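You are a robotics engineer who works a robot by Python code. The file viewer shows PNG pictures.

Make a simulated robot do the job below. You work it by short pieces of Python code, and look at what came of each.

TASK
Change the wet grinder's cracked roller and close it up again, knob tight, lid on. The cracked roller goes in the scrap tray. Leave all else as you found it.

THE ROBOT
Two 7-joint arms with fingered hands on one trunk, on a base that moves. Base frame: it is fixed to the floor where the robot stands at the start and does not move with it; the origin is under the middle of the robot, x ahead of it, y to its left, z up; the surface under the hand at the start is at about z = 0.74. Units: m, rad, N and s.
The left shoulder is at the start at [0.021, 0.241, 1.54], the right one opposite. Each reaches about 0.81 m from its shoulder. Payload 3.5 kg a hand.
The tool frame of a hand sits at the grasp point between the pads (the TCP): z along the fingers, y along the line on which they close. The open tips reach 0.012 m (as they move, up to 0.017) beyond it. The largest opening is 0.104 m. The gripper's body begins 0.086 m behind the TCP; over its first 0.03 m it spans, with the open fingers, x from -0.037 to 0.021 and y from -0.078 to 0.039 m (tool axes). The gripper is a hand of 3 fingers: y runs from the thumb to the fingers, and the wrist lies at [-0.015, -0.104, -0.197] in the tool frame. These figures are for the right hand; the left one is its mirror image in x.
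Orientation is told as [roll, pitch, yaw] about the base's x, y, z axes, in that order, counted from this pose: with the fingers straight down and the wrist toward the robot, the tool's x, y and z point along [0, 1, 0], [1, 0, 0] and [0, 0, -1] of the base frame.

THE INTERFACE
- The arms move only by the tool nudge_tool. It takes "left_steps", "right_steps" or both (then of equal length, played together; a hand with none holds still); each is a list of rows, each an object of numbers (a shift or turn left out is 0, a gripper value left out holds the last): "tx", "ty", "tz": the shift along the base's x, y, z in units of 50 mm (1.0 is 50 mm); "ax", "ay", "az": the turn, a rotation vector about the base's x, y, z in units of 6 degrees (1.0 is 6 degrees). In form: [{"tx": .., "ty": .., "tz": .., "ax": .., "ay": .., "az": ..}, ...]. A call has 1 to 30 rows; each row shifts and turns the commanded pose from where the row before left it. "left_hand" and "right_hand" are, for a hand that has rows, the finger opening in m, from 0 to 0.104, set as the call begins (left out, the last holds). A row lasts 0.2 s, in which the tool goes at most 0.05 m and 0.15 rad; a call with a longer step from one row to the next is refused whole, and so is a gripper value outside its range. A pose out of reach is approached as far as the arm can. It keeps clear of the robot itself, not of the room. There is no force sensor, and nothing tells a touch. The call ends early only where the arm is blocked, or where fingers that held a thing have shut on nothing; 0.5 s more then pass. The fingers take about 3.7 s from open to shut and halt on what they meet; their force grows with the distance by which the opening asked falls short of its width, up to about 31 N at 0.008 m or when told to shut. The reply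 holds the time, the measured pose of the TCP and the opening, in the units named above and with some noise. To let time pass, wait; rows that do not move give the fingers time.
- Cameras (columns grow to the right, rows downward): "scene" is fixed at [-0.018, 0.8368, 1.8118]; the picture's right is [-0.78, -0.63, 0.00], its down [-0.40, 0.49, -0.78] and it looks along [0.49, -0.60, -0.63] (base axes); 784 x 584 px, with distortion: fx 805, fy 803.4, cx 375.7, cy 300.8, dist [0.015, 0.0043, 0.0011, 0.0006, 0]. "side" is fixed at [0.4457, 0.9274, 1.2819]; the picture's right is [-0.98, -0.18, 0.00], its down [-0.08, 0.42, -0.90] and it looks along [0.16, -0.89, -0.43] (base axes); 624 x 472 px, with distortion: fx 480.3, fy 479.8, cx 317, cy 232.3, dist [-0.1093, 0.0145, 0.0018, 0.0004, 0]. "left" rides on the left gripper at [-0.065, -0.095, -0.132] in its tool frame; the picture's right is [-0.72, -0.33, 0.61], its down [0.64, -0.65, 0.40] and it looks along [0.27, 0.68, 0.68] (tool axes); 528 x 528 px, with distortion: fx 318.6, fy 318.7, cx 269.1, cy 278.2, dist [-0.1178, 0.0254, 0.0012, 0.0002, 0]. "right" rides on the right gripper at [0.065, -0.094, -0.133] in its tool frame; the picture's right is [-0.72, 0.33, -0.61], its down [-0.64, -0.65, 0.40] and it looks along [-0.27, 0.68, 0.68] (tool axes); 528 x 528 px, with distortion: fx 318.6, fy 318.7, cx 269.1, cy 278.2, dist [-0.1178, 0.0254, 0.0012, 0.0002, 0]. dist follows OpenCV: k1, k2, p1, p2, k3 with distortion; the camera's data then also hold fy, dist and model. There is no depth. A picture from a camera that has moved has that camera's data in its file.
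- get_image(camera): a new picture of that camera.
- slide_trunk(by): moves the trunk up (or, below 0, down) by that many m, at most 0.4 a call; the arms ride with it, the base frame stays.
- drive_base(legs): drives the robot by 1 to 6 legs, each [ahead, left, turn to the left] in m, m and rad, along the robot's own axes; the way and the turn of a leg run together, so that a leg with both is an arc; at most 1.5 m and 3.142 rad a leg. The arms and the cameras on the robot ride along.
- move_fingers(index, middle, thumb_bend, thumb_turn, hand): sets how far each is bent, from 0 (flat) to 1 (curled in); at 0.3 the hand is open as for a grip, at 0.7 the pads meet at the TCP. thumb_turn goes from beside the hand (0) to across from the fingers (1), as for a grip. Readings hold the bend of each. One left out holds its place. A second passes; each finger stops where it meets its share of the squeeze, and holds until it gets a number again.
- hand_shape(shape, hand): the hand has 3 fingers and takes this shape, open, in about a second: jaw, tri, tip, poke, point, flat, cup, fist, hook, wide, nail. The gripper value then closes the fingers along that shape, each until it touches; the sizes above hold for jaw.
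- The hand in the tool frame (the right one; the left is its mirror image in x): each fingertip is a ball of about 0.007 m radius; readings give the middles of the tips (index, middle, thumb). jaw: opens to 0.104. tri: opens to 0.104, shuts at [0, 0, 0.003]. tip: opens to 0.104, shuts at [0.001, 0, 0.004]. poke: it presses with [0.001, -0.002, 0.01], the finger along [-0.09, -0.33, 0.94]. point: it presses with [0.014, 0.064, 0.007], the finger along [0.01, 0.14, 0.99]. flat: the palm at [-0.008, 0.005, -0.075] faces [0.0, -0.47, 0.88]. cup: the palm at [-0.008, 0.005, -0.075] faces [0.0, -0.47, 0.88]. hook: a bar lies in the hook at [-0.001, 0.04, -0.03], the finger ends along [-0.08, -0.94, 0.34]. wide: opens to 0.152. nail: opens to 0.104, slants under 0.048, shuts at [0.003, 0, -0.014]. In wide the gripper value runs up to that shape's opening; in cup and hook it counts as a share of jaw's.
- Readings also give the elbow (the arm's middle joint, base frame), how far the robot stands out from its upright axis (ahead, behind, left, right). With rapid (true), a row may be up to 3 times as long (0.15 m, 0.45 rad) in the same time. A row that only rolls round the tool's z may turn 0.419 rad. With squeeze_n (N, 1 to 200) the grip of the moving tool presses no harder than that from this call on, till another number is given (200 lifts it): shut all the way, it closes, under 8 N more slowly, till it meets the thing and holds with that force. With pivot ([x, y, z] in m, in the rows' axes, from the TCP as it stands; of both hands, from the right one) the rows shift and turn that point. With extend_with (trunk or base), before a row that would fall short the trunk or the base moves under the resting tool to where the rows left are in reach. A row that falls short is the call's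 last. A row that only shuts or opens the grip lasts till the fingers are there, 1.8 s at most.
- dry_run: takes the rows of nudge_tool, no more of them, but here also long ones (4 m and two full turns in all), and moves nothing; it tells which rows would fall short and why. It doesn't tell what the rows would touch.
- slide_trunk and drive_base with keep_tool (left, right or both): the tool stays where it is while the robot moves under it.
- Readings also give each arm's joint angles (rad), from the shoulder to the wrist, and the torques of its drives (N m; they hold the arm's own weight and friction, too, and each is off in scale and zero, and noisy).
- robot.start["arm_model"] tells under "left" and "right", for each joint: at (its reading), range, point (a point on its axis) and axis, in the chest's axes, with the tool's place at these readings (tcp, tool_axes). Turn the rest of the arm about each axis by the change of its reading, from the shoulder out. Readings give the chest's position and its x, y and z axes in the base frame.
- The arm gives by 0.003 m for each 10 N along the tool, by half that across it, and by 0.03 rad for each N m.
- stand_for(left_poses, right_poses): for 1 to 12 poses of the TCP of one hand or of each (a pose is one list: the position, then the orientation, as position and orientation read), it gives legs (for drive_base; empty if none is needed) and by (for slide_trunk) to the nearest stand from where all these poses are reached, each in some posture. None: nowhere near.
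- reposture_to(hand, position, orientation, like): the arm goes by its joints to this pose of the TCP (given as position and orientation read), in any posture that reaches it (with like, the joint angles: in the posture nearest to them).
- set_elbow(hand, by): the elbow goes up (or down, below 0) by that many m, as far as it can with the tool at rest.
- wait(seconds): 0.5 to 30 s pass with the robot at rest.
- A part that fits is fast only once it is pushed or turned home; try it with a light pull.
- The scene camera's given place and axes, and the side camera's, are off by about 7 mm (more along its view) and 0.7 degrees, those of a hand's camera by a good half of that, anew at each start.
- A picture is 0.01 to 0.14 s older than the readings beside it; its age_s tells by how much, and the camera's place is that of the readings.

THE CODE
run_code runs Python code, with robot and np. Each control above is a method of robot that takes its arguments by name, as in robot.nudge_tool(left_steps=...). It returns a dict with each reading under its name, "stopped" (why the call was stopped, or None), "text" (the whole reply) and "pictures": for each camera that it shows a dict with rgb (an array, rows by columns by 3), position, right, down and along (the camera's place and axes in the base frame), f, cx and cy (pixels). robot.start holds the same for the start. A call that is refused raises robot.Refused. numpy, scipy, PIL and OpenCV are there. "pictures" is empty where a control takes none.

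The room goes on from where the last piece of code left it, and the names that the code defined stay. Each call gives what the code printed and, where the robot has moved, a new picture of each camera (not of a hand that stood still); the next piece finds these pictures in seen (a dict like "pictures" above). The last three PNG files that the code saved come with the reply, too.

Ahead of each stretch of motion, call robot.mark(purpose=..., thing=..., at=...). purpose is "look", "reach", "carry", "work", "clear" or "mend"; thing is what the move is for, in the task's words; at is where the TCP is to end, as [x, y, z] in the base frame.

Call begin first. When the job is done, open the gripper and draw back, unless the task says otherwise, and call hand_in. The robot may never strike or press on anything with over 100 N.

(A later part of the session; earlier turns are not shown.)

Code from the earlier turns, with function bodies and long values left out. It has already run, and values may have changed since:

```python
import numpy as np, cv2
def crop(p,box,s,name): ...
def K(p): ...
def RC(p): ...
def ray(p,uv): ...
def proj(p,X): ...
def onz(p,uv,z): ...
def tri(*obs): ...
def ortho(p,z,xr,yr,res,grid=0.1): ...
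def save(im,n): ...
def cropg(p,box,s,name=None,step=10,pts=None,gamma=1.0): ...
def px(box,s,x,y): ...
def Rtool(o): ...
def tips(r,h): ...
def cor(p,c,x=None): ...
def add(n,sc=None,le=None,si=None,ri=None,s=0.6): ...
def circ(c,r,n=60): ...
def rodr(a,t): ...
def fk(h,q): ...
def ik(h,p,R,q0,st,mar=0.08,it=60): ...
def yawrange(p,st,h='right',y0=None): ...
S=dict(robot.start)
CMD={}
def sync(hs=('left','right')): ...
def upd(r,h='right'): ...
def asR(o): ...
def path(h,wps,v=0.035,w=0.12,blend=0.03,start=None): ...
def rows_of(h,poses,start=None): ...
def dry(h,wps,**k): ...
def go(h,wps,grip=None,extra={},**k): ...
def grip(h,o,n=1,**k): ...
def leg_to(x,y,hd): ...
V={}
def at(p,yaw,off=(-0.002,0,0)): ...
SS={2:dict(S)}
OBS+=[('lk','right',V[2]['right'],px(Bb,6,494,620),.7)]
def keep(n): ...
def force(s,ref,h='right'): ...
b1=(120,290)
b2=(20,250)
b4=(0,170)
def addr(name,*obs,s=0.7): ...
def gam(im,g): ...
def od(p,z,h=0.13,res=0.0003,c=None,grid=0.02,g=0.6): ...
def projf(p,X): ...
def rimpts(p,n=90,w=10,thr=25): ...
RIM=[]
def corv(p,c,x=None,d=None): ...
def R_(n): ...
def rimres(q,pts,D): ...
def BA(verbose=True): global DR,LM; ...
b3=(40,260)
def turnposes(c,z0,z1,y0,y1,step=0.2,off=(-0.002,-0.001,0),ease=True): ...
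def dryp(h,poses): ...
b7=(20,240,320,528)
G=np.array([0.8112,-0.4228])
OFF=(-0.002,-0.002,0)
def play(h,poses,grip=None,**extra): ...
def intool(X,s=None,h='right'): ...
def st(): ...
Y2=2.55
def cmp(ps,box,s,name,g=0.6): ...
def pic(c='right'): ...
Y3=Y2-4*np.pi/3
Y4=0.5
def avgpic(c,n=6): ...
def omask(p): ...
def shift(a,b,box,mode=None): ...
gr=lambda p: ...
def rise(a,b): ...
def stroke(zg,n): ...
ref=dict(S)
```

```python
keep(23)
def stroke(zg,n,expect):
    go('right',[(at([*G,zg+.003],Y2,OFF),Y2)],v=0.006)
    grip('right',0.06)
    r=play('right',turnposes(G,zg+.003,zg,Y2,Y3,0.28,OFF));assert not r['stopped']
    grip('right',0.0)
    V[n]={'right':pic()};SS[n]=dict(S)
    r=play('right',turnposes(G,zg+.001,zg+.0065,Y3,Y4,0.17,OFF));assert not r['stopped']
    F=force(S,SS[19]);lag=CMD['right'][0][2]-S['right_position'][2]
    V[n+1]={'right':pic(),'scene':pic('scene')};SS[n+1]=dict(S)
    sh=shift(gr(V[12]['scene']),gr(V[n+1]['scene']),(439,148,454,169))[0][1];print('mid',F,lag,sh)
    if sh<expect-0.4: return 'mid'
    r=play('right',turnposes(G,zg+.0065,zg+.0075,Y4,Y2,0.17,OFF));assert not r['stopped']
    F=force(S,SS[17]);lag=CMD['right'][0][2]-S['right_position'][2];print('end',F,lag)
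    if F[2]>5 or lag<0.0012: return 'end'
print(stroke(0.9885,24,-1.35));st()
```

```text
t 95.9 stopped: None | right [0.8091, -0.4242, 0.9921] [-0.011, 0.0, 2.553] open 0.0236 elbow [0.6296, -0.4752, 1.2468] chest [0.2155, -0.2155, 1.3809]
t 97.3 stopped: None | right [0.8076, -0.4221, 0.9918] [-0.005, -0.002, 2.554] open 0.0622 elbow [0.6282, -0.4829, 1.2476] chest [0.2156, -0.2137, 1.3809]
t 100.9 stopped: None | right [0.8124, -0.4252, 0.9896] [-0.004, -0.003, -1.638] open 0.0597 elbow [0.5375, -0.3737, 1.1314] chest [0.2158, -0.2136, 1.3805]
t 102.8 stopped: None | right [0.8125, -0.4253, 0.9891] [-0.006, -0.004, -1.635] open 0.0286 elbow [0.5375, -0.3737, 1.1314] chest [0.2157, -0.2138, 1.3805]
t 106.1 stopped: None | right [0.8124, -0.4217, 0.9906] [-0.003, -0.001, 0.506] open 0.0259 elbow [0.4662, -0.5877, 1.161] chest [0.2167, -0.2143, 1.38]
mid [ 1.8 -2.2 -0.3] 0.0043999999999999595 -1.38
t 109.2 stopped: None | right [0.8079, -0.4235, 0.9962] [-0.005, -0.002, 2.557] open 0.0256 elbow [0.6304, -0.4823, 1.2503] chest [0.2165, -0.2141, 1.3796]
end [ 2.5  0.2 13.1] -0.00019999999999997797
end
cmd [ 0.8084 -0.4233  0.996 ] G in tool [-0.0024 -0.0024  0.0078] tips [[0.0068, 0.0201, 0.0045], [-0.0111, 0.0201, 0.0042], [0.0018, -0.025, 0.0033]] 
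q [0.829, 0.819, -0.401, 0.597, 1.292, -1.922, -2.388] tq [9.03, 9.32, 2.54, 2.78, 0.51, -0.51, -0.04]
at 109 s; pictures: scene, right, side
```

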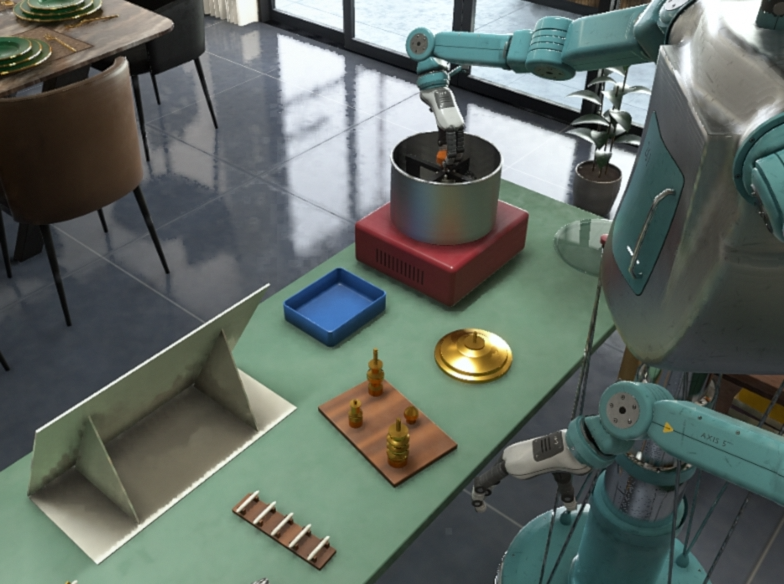

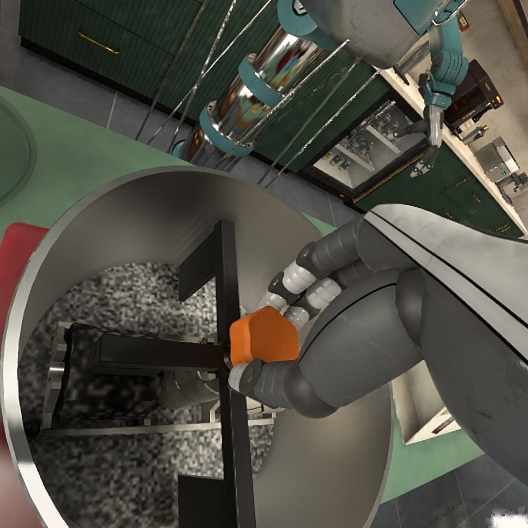

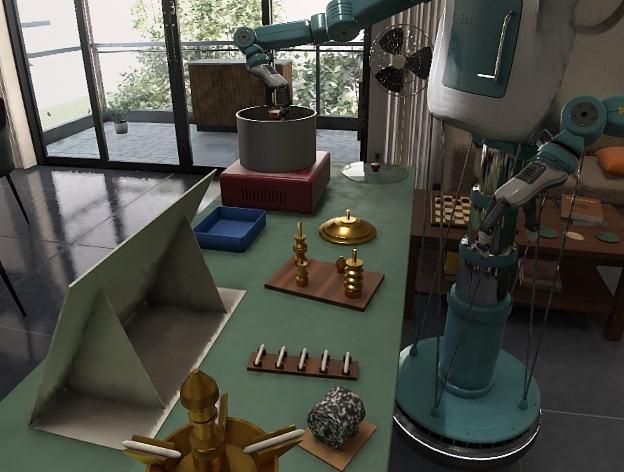

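```python
keep(26)
robot.mark(purpose='carry',thing='knob',at=[0.72,-0.14,0.765])
go('right',[(at([*G,1.04],Y2,OFF),Y2)],v=0.01);st();print(force(S,SS[26]))
V[27]={c:avgpic(c,4) for c in('right','scene','side')};SS[27]=dict(S)
cropg(V[27]['scene'],(415,115,475,185),14,'a.png',gamma=0.6)
cropg(V[27]['right'],(150,290,320,430),7,'b.png',20,gamma=0.45)
cropg(V[27]['side'],(250,80,300,130),16,'c.png',gamma=0.7);
```

```text
t 110.8 stopped: None | right [0.8101, -0.4221, 1.0407] [-0.005, -0.002, 2.555] open 0.0251 elbow [0.6266, -0.5056, 1.2639] chest [0.2149, -0.2151, 1.3798]
cmd [ 0.8084 -0.4233  1.04  ] G in tool [ 0.0002 -0.0014  0.0523] tips [[0.0068, 0.0201, 0.0045], [-0.0098, 0.0206, 0.0044], [0.0013, -0.0259, 0.0028]] 
q [0.834, 0.916, -0.475, 0.771, 1.454, -1.974, -2.25] tq [10.01, 11.59, 3.91, 2.84, 0.36, -0.41, -0.01]
[-2.6  1.9 -3.7]
at 111 s; pictures: scene, right, side, a.png, b.png, c.png
```

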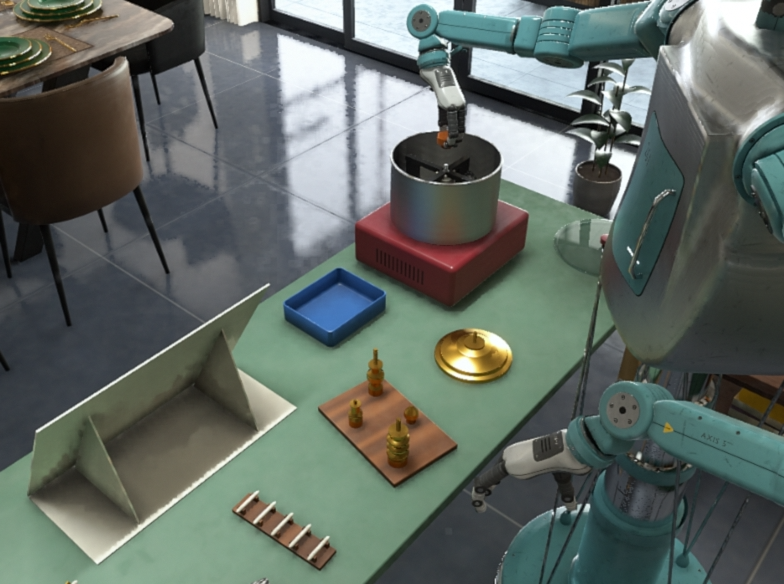

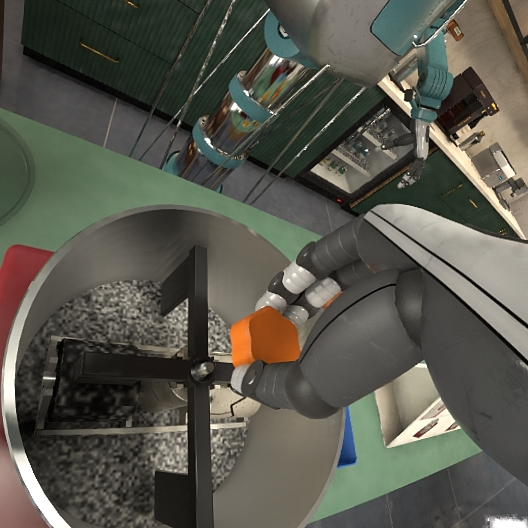

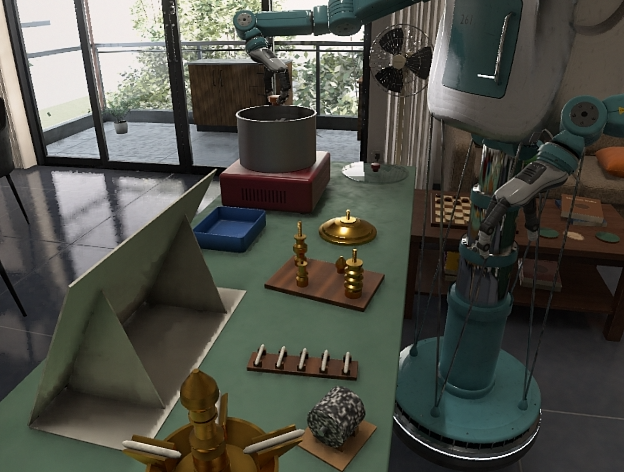

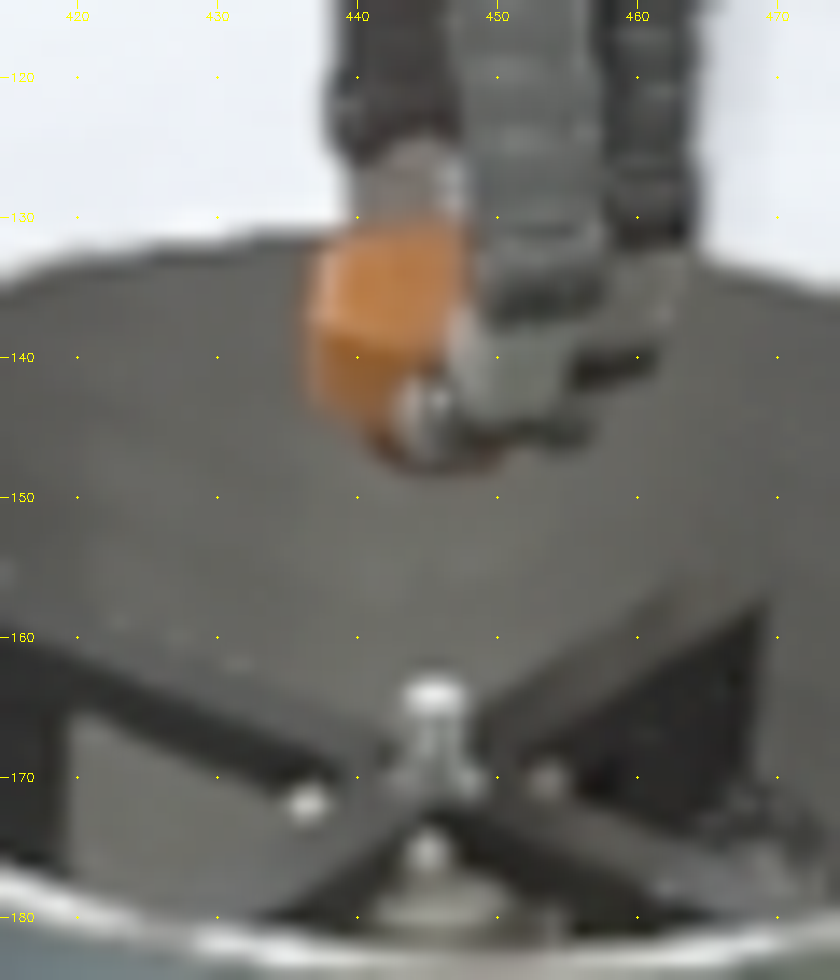

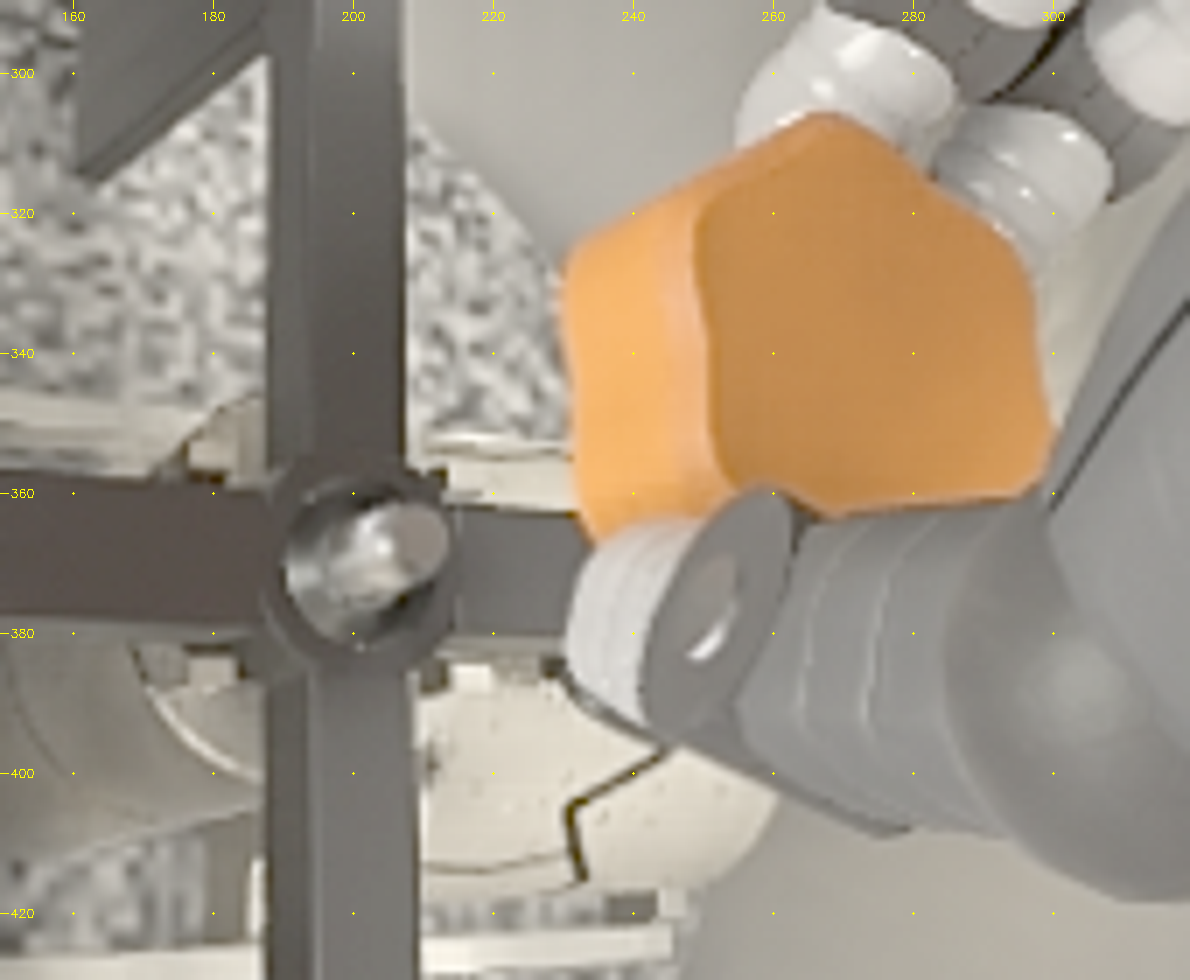

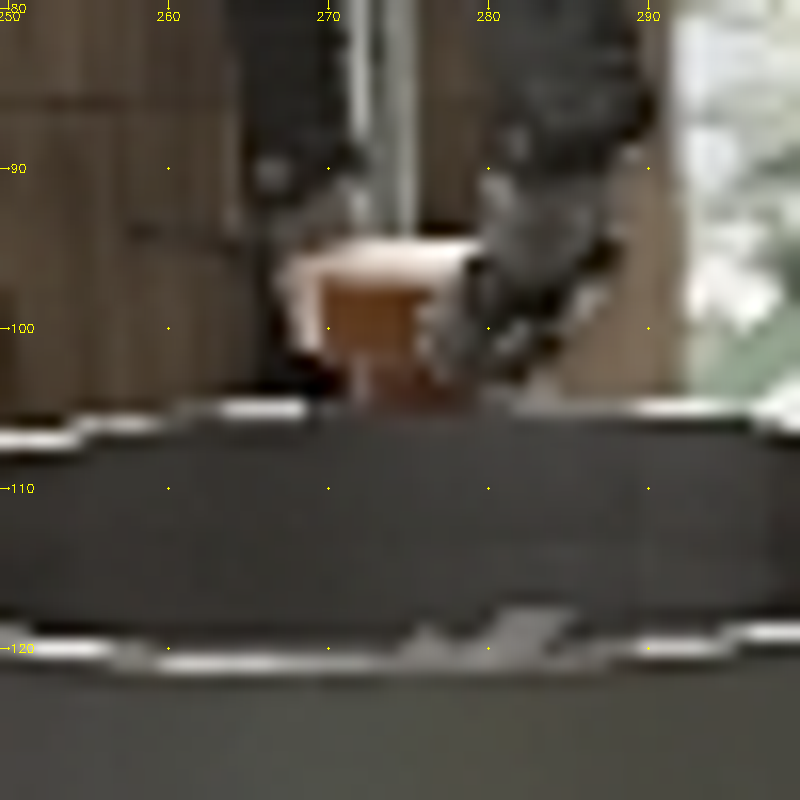

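```python
pts=np.array([LM[k] for k in('yL1','yL2','yR2','yN1','yR1','yF1','yF2')])
b11=(50,220,370,528);cropg(R_(11),b11,4,'a.png',20,pts,gamma=0.5)
b27=(20,235,280,528);cropg(R_(27),b27,4,'b.png',20,pts,gamma=0.5)
b9=(40,235,345,528);cropg(R_(9),b9,4,'c.png',20,pts,gamma=0.5);
```

```text
at 111 s; pictures: a.png, b.png, c.png
```

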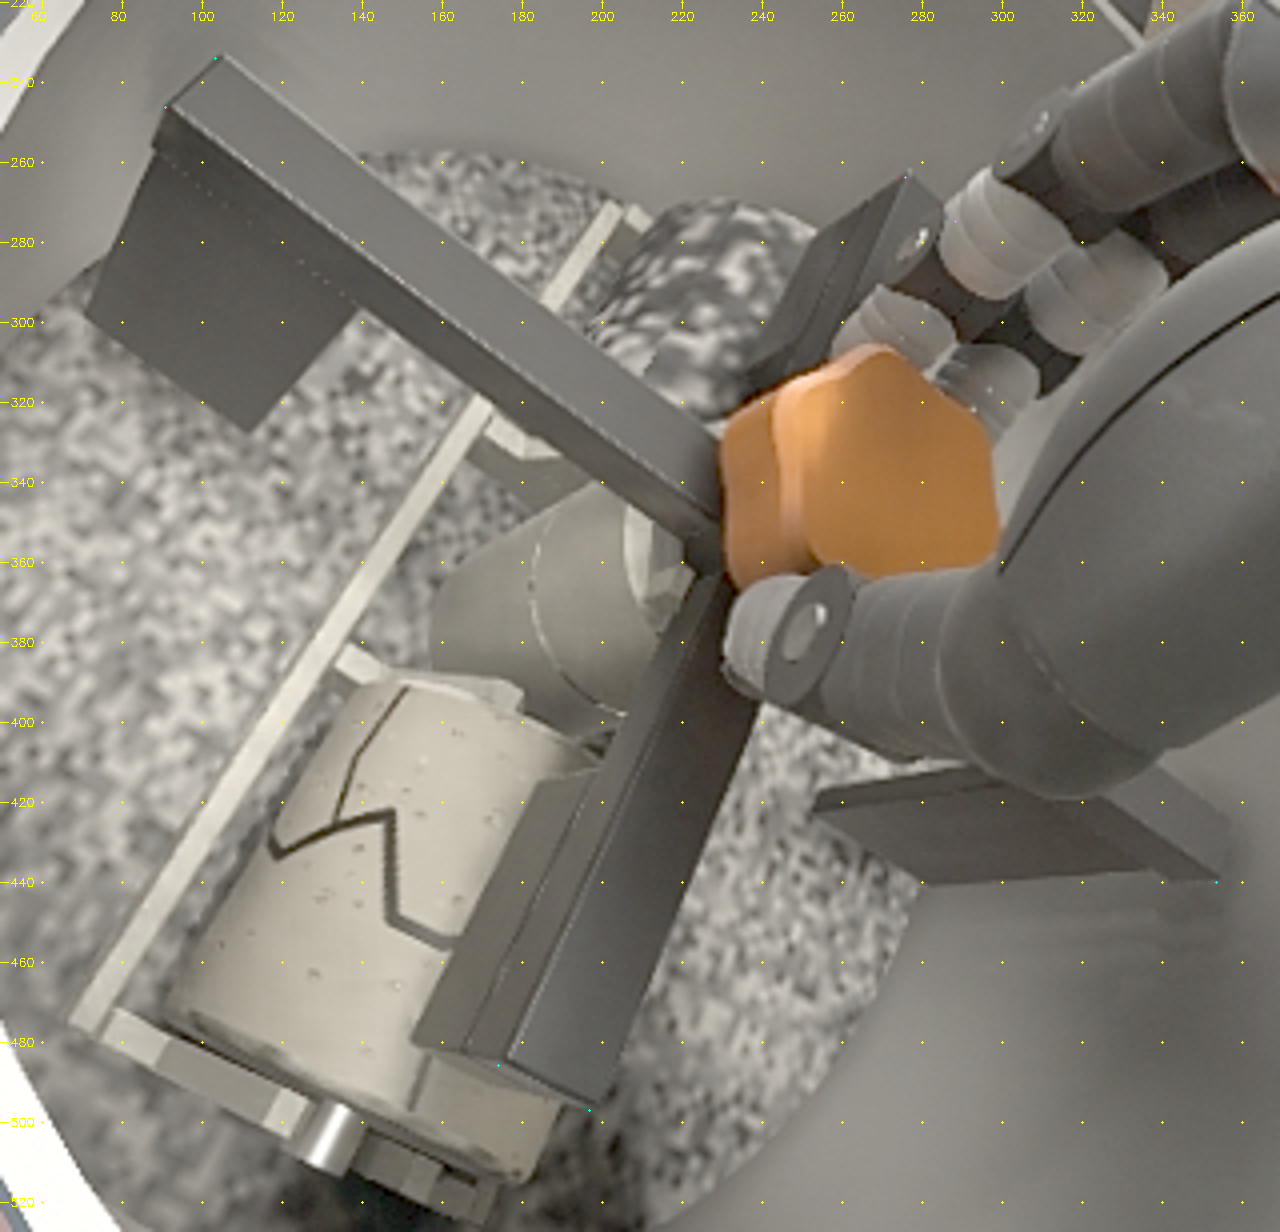

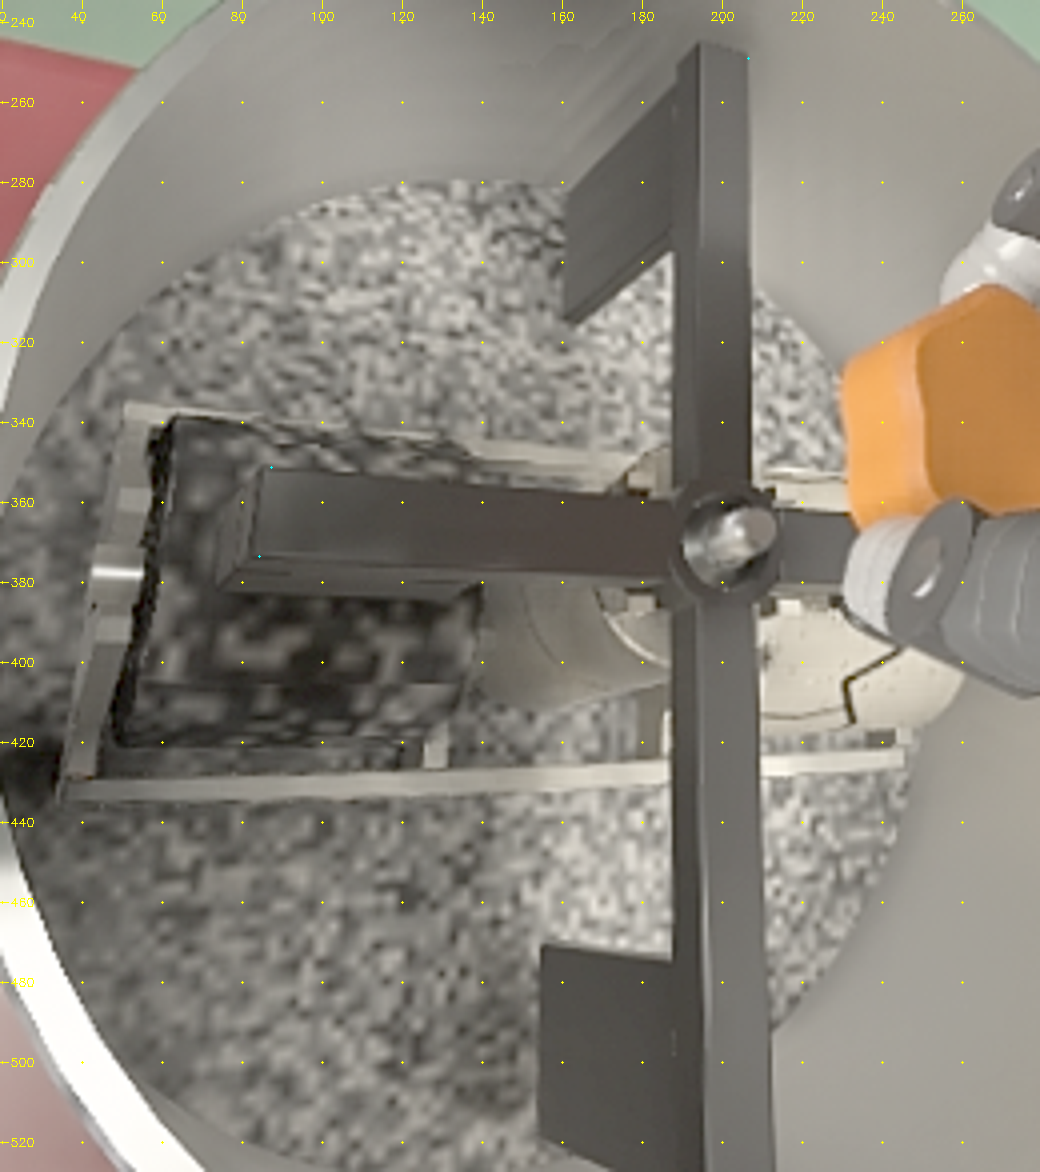

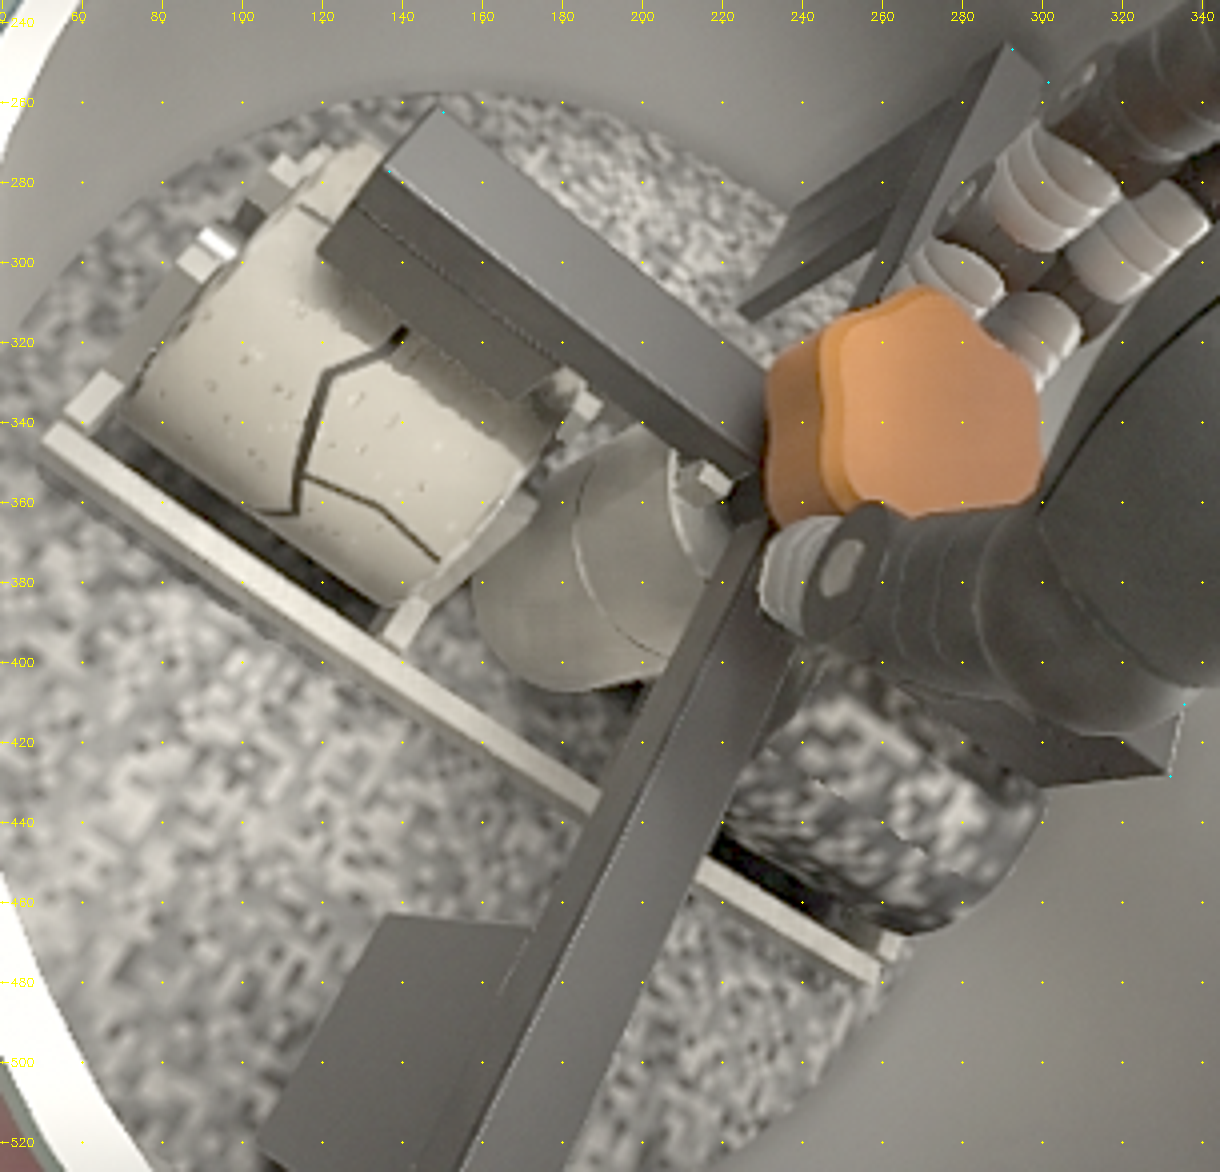

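```python
b12=(30,220);b13=(30,190)
addr('yF1',(11,b11,4,169,104),(9,b9,4,1006,42));addr('yF2',(11,b11,4,223,54))
addr('yL2',(11,b11,4,506,1060),(9,b9,4,438,104),(12,b12,4,680,76));addr('yL1',(11,b11,4,597,1106),(9,b9,4,383,165),(12,b12,4,615,91))
addr('yR2',(11,b11,4,911,172),(12,b12,4,1120,973),(27,b27,4,251,557),(13,b13,3.5,267,584));addr('yR1',(9,b9,4,1169,773),(12,b12,4,1068,1031),(27,b27,4,263,467),(13,b13,3.5,279,488))
addr('yN1',(11,b11,4,1221,879),(12,b12,4,112,887),(27,b27,4,747,53),(13,b13,3.5,739,93));addr('yN2',(12,b12,4,160,993),(27,b27,4,699,41),(13,b13,3.5,695,80))
addr('stud',(27,(150,290),7,417,535));OBS.append(('stud','scene',V[27]['scene'],px((415,115),14,435,693),.6))
addr('blF_in',(11,b11,4,249,434),(9,b9,4,735,311),(7,b7,4,268,549),(2,b2,4,696,330),s=1)
addr('blF_out',(11,b11,4,82,317),(7,b7,4,56,530),s=1)
addr('blF_in2',(27,b27,4,541,945),(13,b13,3.5,542,997),(9,b9,4,752,324),s=1)
addr('blN_in',(9,b9,4,386,913),(11,b11,4,810,812),(3,b3,4,314,799),s=1)
addr('padL1',(9,b9,4,316,250),(12,b12,4,537,181),(3,b3,4,268,207),(1,b1,4.5,377,353),s=1)
addr('padL2',(11,b11,4,411,1040),(7,b7,4,671,987),s=1)
addr('slotA',(9,b9,4,198,263),(11,b11,4,422,1178),s=1);addr('slotB',(9,b9,4,287,170),(11,b11,4,286,1112),s=1)
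addr('railNL',(9,b9,4,51,431),(12,b12,4,268,259),(3,b3,4,36,353),s=1);addr('railNR',(9,b9,4,876,974),(12,b12,4,695,1186),(3,b3,4,769,879),s=1)
addr('railFL',(11,b11,4,83,1026),(7,b7,4,398,1074),(27,b27,4,903,758),s=1);addr('railFR',(11,b11,4,614,205),(7,b7,4,481,144),(27,b27,4,62,792),s=1)
addr('crk1',(9,b9,4,327,375),(12,b12,4,492,283),(11,b11,4,392,918),(7,b7,4,610,902),s=1) if False else None
addr('pinO',(11,b11,4,318,1157),(9,b9,4,204,234),s=1.5)
for n in(9,11,12,13,27):RIM.append(('right',V[n]['right'],rimpts(R_(n))))
BA()
```

```text
rim right 44 0.28
rim right 54 0.13
rim right 32 0.36
rim right 51 0.16
rim scene 37 0.11
rim right 42 0.19
rim right 41 0.19
rim right 34 0.21
rim right 42 0.25
rim right 22 0.8
rim right 22 0.91
[ 0.0006  0.0035  0.002  -0.0022 -0.0004 -0.0029] drum [ 0.811  -0.4231  0.9978  0.1138]
blF_in [ 0.8795 -0.4228  0.8836]
blF_in2 [ 0.8795 -0.428   0.8826]
blF_out [ 0.9149 -0.4245  0.8813]
blN_in [ 0.7427 -0.4184  0.8826]
cr1 [0.4508 0.4357 0.7427]
cr2 [0.4893 0.5168 0.7432]
lk [ 0.8111 -0.4234  1.025 ]
ok [ 0.8112 -0.4231  0.9882]
padL1 [ 0.8081 -0.3455  0.9313]
padL2 [ 0.8203 -0.3461  0.9336]
railFL [ 0.8496 -0.3322  0.8814]
railFR [ 0.8439 -0.5173  0.8806]
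railNL [ 0.779  -0.3297  0.8805]
railNR [ 0.7724 -0.5142  0.8818]
slotA [ 0.8031 -0.3323  0.9139]
slotB [ 0.8252 -0.3331  0.9138]
stud [ 0.8111 -0.424   0.9771]
tc [ 0.3923 -0.8054  0.7355]
yF1 [ 0.9144 -0.4212  0.9648]
yF2 [ 0.9142 -0.4317  0.9651]
yL1 [ 0.8073 -0.3457  0.9642]
yL2 [ 0.82   -0.3461  0.9642]
yN1 [ 0.708  -0.4144  0.9641]
yN2 [ 0.7079 -0.4259  0.9638]
yR1 [ 0.8019 -0.5005  0.9642]
yR2 [ 0.815 -0.501  0.964]
view 1 [-0.001   0.001   0.0007 -0.0003  0.0003  0.0001]
view 2 [ 0.0012  0.002   0.0022 -0.0003 -0.0003  0.0001]
view 3 [-0.001   0.0006  0.0004  0.0002  0.0001  0.0006]
view 4 [-0.0012 -0.0031  0.0009  0.0005 -0.0004  0.0003]
view 7 [-0.0008 -0.0007  0.0035  0.0004 -0.0001 -0.0001]
view 9 [-0.001  -0.002  -0.0016 -0.0001 -0.0008 -0.0003]
view 11 [0.002  0.0001 0.0008 0.0007 0.0002 0.0001]
view 12 [-0.0011 -0.0011 -0.004  -0.0008  0.0002 -0.0001]
view 13 [-0.0057  0.0018 -0.0026  0.0005  0.0001  0.0003]
view 27 [-0.0008 -0.0025  0.0007 -0.0007  0.0006 -0.0009]
at 111 s; pictures: none, as the robot has not moved
```

```python
print('lug',tri((R_(9),px(b9,4,712,477)),(R_(12),px(b12,4,752,478)),(R_(3),px(b3,4,603,420)),(R_(4),px(b4,3,478,627))))
G=np.array([0.8111,-0.4233]);TH=-0.034
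KP=np.array([0.485,-0.32]);YK=0.75
wp=[([0.76,-0.41,1.055],2.1),([0.62,-0.37,1.05],1.4),([*KP,0.88],YK),([*KP,0.767],YK)]
dryp('right',wp+[([*KP,0.755],YK)])
```

```text
lug (array([ 0.8014, -0.4078,  0.9593]), [array([-0.2,  0.5]), array([-0.1, -0.2]), array([-0. , -0.3]), array([0.3, 0. ])])
5 every row is in reach
at 111 s; pictures: scene, side
```

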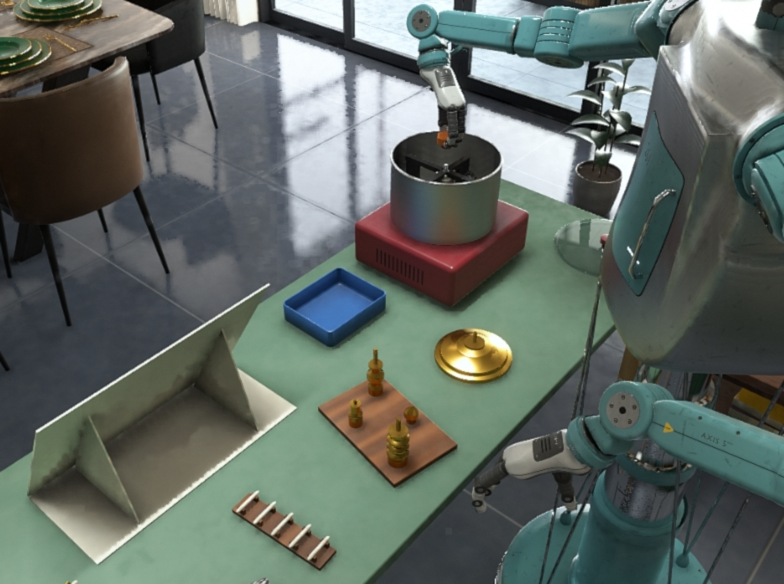

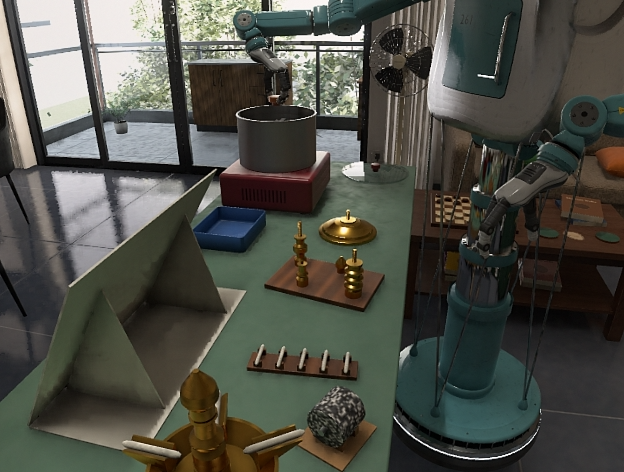

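```python
r=go('right',wp,v=0.04,w=0.14,blend=0.04)
def lower(p,o,zs,thr=3.0,v=0.006):
    ref=dict(S)
    for z in zs:
        r=go('right',[([*p,z],o)],v=v);F=force(S,ref);print('  z',z,'F',F)
        if F[2]>thr or r['stopped']:return True
    return False
if not r['stopped']: print(lower(KP,YK,(0.760,0.757,0.754)))
```

```text
t 114.8 stopped: None | right [0.482, -0.3202, 0.7686] [0.003, 0.0, 0.752] open 0.0251 elbow [0.255, -0.5506, 1.1409] chest [0.215, -0.2152, 1.3795]
t 115.6 stopped: None | right [0.4843, -0.3198, 0.7619] [0.003, 0.0, 0.752] open 0.0251 elbow [0.2595, -0.5494, 1.1382] chest [0.2149, -0.2151, 1.3796]
  z 0.76 F [-0.6 -0.4  0.7]
t 116.3 stopped: None | right [0.4843, -0.3197, 0.7602] [0.003, 0.0, 0.752] open 0.0259 elbow [0.2631, -0.5485, 1.1332] chest [0.2146, -0.2151, 1.3796]
  z 0.757 F [-2.4 -2.9  8.8]
True
at 116 s; pictures: scene, right, side
```

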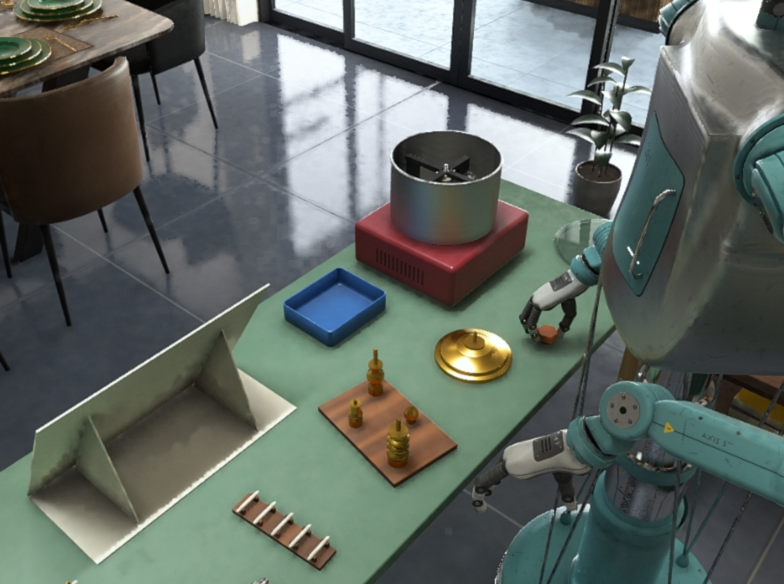

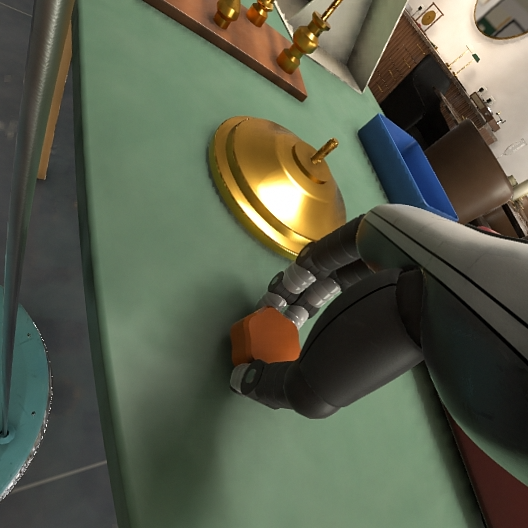

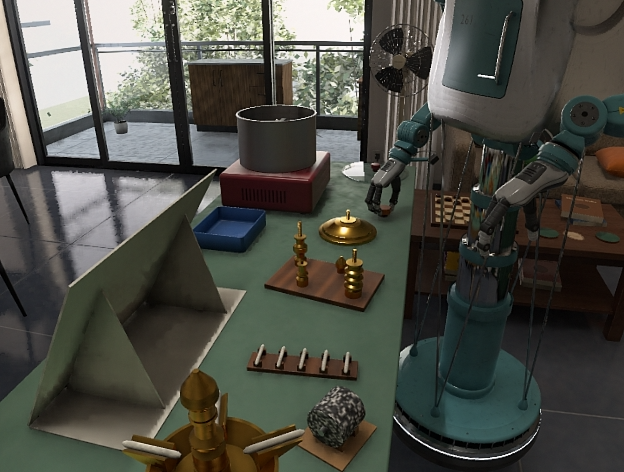

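```python
keep(28);KNOBPARK=np.array(S['right_position'])
def zof(p,uv,xy):
    o,d=ray(p,uv);t=((np.array(xy)-o[:2])@d[:2])/(d[:2]@d[:2]);return o+t*d
print('bar bottom',zof(R_(11),px(b11,4,152,145),LM['yF1'][:2]),zof(R_(9),px(b9,4,354,203),LM['yL1'][:2]),'pad inner',onz(R_(11),px(b11,4,541,782),0.9325))
RG=rodr([0,0,1],TH);G3=np.array([*G,0])
def gw(p): return G3+np.array(p,float)@RG.T
CG=gw([0.0005,-0.040,0.9625])
robot.mark(purpose='clear',thing='knob',at=[*KP,0.85])
go('right',[([*KP,0.760],YK)],grip=0.06);grip('right',0.06)
```

```text
bar bottom [ 0.9145 -0.4212  0.9536] [ 0.8073 -0.3457  0.9516] pad inner [ 0.8185 -0.3834  0.9325]
t 117.0 stopped: None | right [0.486, -0.3182, 0.7613] [0.003, 0.0, 0.752] open 0.0345 elbow [0.2631, -0.5485, 1.1332] chest [0.2149, -0.215, 1.3795]
t 117.8 stopped: None | right [0.4862, -0.3182, 0.7615] [0.003, 0.0, 0.752] open 0.0605 elbow [0.2631, -0.5485, 1.1332] chest [0.2149, -0.2151, 1.3795]
at 118 s; pictures: scene, right, side
```

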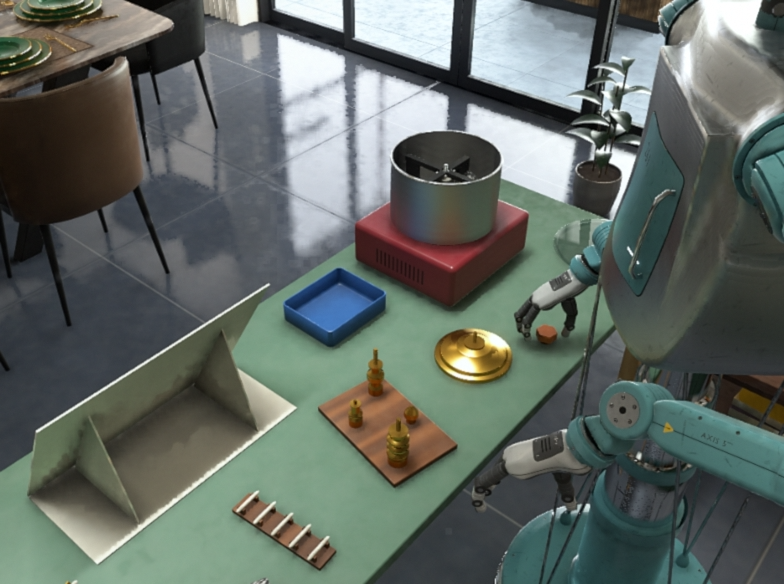

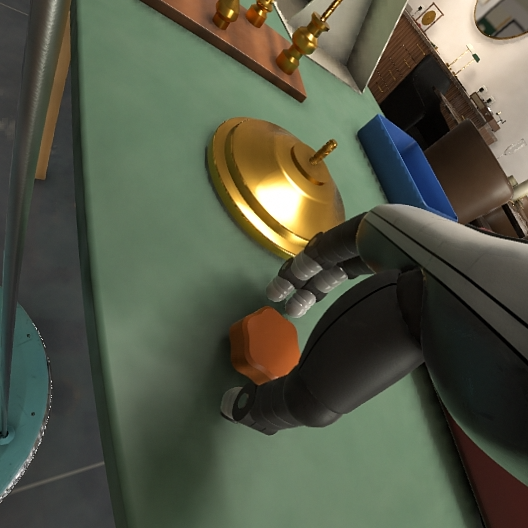

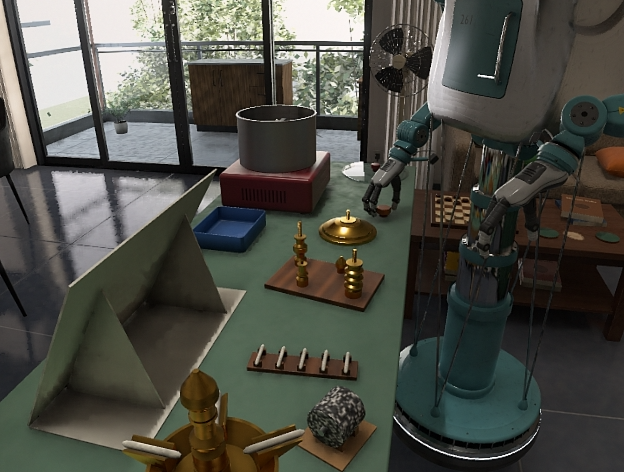

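```python
keep(29)
CG=gw([0.0005,-0.042,0.9615])
robot.mark(purpose='reach',thing='wiper cross piece over the rollers',at=list(CG))
go('right',[([*KP,0.81],YK)],v=0.035)
r=go('right',[([0.51,-0.34,0.92],0.65),([0.63,-0.40,1.05],0.35),([*CG[:2],1.04],TH),([*CG[:2],0.99],TH)],grip=0.042,v=0.04,blend=0.03);st()
```

```text
t 118.6 stopped: None | right [0.4841, -0.3176, 0.8108] [0.003, 0.0, 0.752] open 0.0606 elbow [0.2409, -0.5669, 1.1535] chest [0.215, -0.2151, 1.3795]
t 120.2 stopped: None | right [0.5659, -0.3653, 0.9769] [0.003, 0.001, 0.527] open 0.0426 elbow [0.2667, -0.6076, 1.1823] chest [0.2147, -0.2151, 1.3795]
cmd [ 0.8102 -0.4653  0.99  ] G in tool [-0.1734  0.1827 -0.0122] tips [[0.0058, 0.0281, 0.0046], [-0.0106, 0.0284, 0.0041], [-0.0011, -0.0282, 0.0031]] 
q [-0.859, 0.351, 0.29, 2.51, 0.312, -1.014, 0.223] tq [-2.23, 3.01, 2.08, 4.62, -0.09, 0.47, -0.06]
at 120 s; pictures: scene, right, side
```

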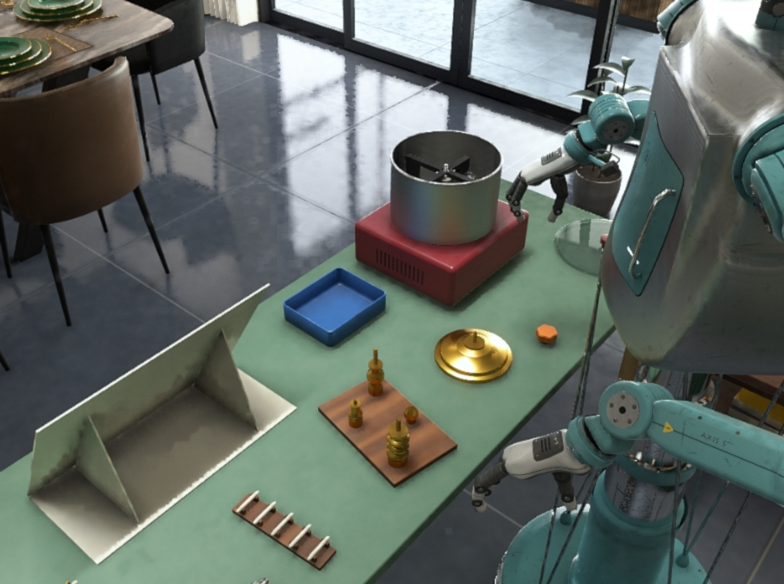

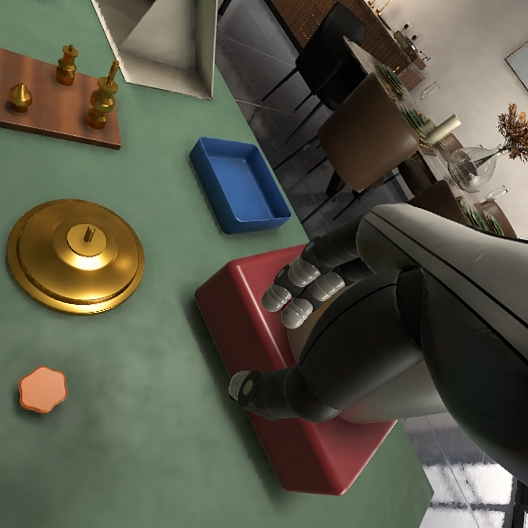

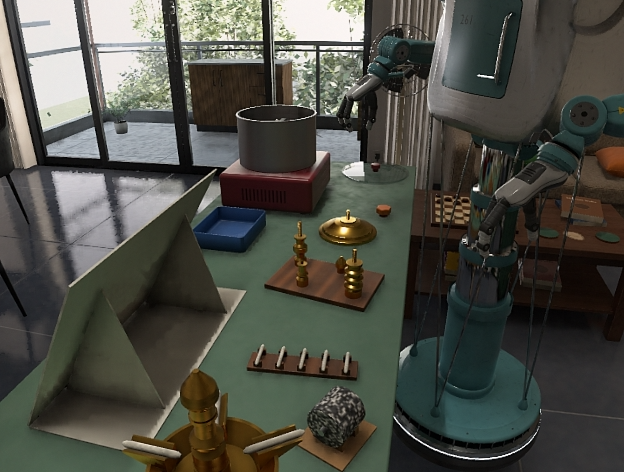

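```python
print(r['text'][:600]);print([k for k in r if k not in robot.start])
sync(['right']);p0,R0=CMD['right'];print(p0)
def check(h,poses):
    ps=poses if len(poses)<=30 else [poses[i] for i in np.linspace(0,len(poses)-1,30).round().astype(int)]
    t=robot.dry_run(**{h+'_steps':rows_of(h,ps)})['text']
    if not t.startswith('every row is in reach'): raise RuntimeError(t)
def play(h,poses,grip=None,chk=True,**extra):
    if chk and len(poses)>2: check(h,poses)
    while poses:
        ch,poses=poses[:30],poses[30:];a={h+'_steps':rows_of(h,ch),**extra}
        if grip is not None:a[h+'_hand']=grip
        r=upd(robot.nudge_tool(**a),h)
        err=np.linalg.norm(ch[-1][0]-S[h+'_position'])
        if r['stopped'] or err>0.015 or not r['text'].startswith('time_s'):
            print(r['text'][:700]);sync([h]);raise RuntimeError('ended early, err %.4f'%err)
        CMD[h]=ch[-1]
    return r
def go(h,wps,grip=None,extra={},**k): return play(h,path(h,wps,**k),grip,**extra)
wp=[([0.64,-0.41,1.035],0.4),([0.70,-0.43,1.05],0.25),([*CG[:2],1.04],TH),([*CG[:2],0.995],TH)]
dry('right',wp,v=0.04,blend=0.02)
```

```text
time_s: 120.2
left_position: [0.2609, 0.1799, 0.9255]
left_orientation: [0.0, -0.001, 0.598]
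left_opening: 0.1037
left_shape: jaw
left_bend: [0.3, 0.3, 0.3, 0.97]
left_fingertips: [[-0.0059, 0.0575, 0.003], [0.0118, 0.0591, 0.0037], [0.0, -0.0593, 0.0026]]
left_joint angles: [-0.508, 0.99, -0.332, 2.269, -0.003, -0.906, 1.028]
left_joint torques: [1.67, 6.36, 3.0, 3.28, -0.33, 0.35, -0.03]
left_elbow: [-0.0934, 0.1643, 1.2147]
right_position: [0.5659, -0.3653, 0.9769]
right_orientation: [0.003, 0.001, 0.527]
right_opening: 0.0426
right_shape: jaw
right_bend: [0.54, 0.54, 0.53, 1.0]
right_finge
['right hand out of reach, approached as far as the arm can', "right joints allow a turn about the tool's z of"]
[ 0.5659 -0.3653  0.9769]
10 right hand would fall short: row 2 (row 2: joint 4 at its end (1 is at the shoulder); short by 0.036 m and 0.052 rad; another posture of the arm reaches the last pose; with extend_with the robot looks for a place from which the rows are in reach)
right fingertips at the last pose, as now bent (base frame): [[0.835, -0.461, 0.99], [0.835, -0.478, 0.99], [0.778, -0.465, 0.991]]
at 120 s; pictures: scene, side
```

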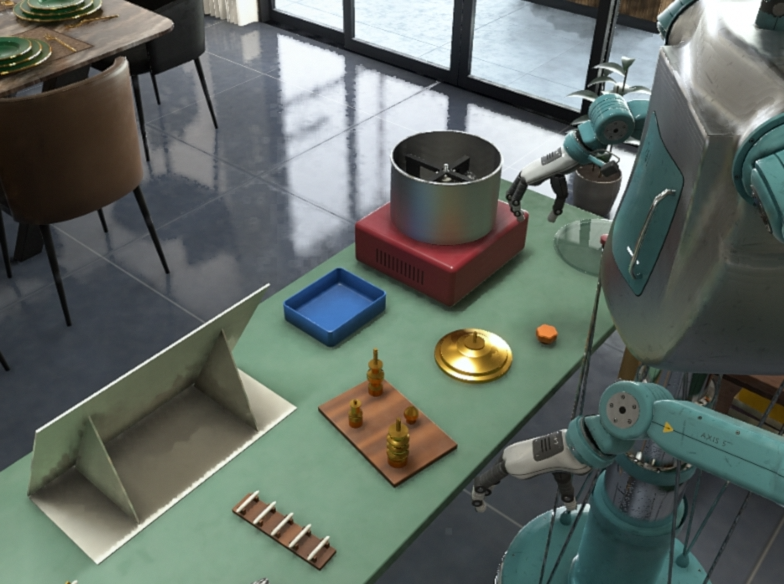

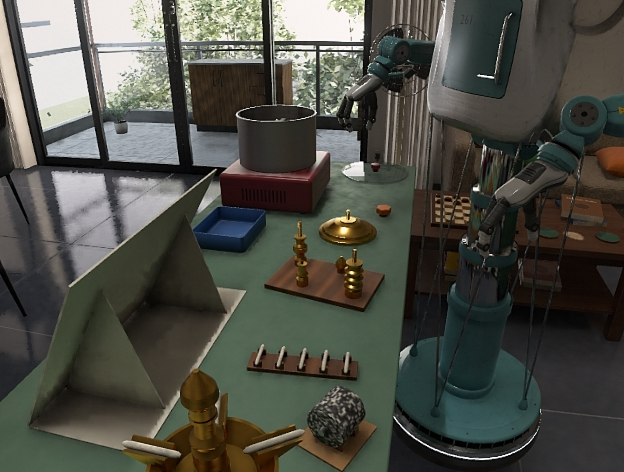

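```python
def shoulder(h='right'): return np.array(S['chest position'])+np.array(S['chest axes']).T@np.array([0.02,-0.2405 if h=='right' else .2405,0])
def wd(poses): return np.array([np.linalg.norm(p+asR(R)@np.array([-0.015,-0.104,-0.197])-shoulder()) for p,R in poses]).round(3)
def play(h,poses,grip=None,chk=True,**extra):
    if chk and len(poses)>2: check(h,poses)
    while poses:
        ch,poses=poses[:30],poses[30:];a={h+'_steps':rows_of(h,ch),**extra}
        if grip is not None:a[h+'_hand']=grip
        r=upd(robot.nudge_tool(**a),h)
        err=np.linalg.norm(ch[-1][0]-S[h+'_position']);new={k:r[k] for k in r if k not in robot.start}
        if new: print(new)
        if r['stopped'] or err>0.015 or any('out of reach' in k for k in new):
            sync([h]);raise RuntimeError('ended early, err %.4f'%err)
        CMD[h]=ch[-1]
    return r
wp=[([0.615,-0.46,0.995],0.5),([0.665,-0.51,1.045],0.4),([0.72,-0.50,1.05],0.25),([*CG[:2],1.04],TH),([*CG[:2],1.005],TH)]
print(wd(path('right',wp,v=0.04,blend=0.02)))
r=go('right',wp,v=0.04,blend=0.02);st()
```

```text
[0.242 0.254 0.27  0.281 0.29  0.303 0.318 0.337 0.36  0.381 0.39 ]
t 122.9 stopped: None | right [0.807, -0.4672, 1.0039] [-0.003, -0.001, -0.039] open 0.043 elbow [0.4519, -0.5964, 1.1602] chest [0.2149, -0.2152, 1.3793]
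{"right joints allow a turn about the tool's z of": [3.316, -3.316]}
cmd [ 0.8102 -0.4653  1.005 ] G in tool [0.0441 0.0024 0.0154] tips [[0.0058, 0.0281, 0.0046], [-0.0106, 0.0284, 0.0041], [-0.0011, -0.0282, 0.0031]] 
q [-0.274, 0.721, 0.419, 1.897, 0.447, -1.234, 0.578] tq [3.53, 12.6, 4.8, 3.49, -0.25, 0.44, -0.01]
at 123 s; pictures: scene, right, side
```

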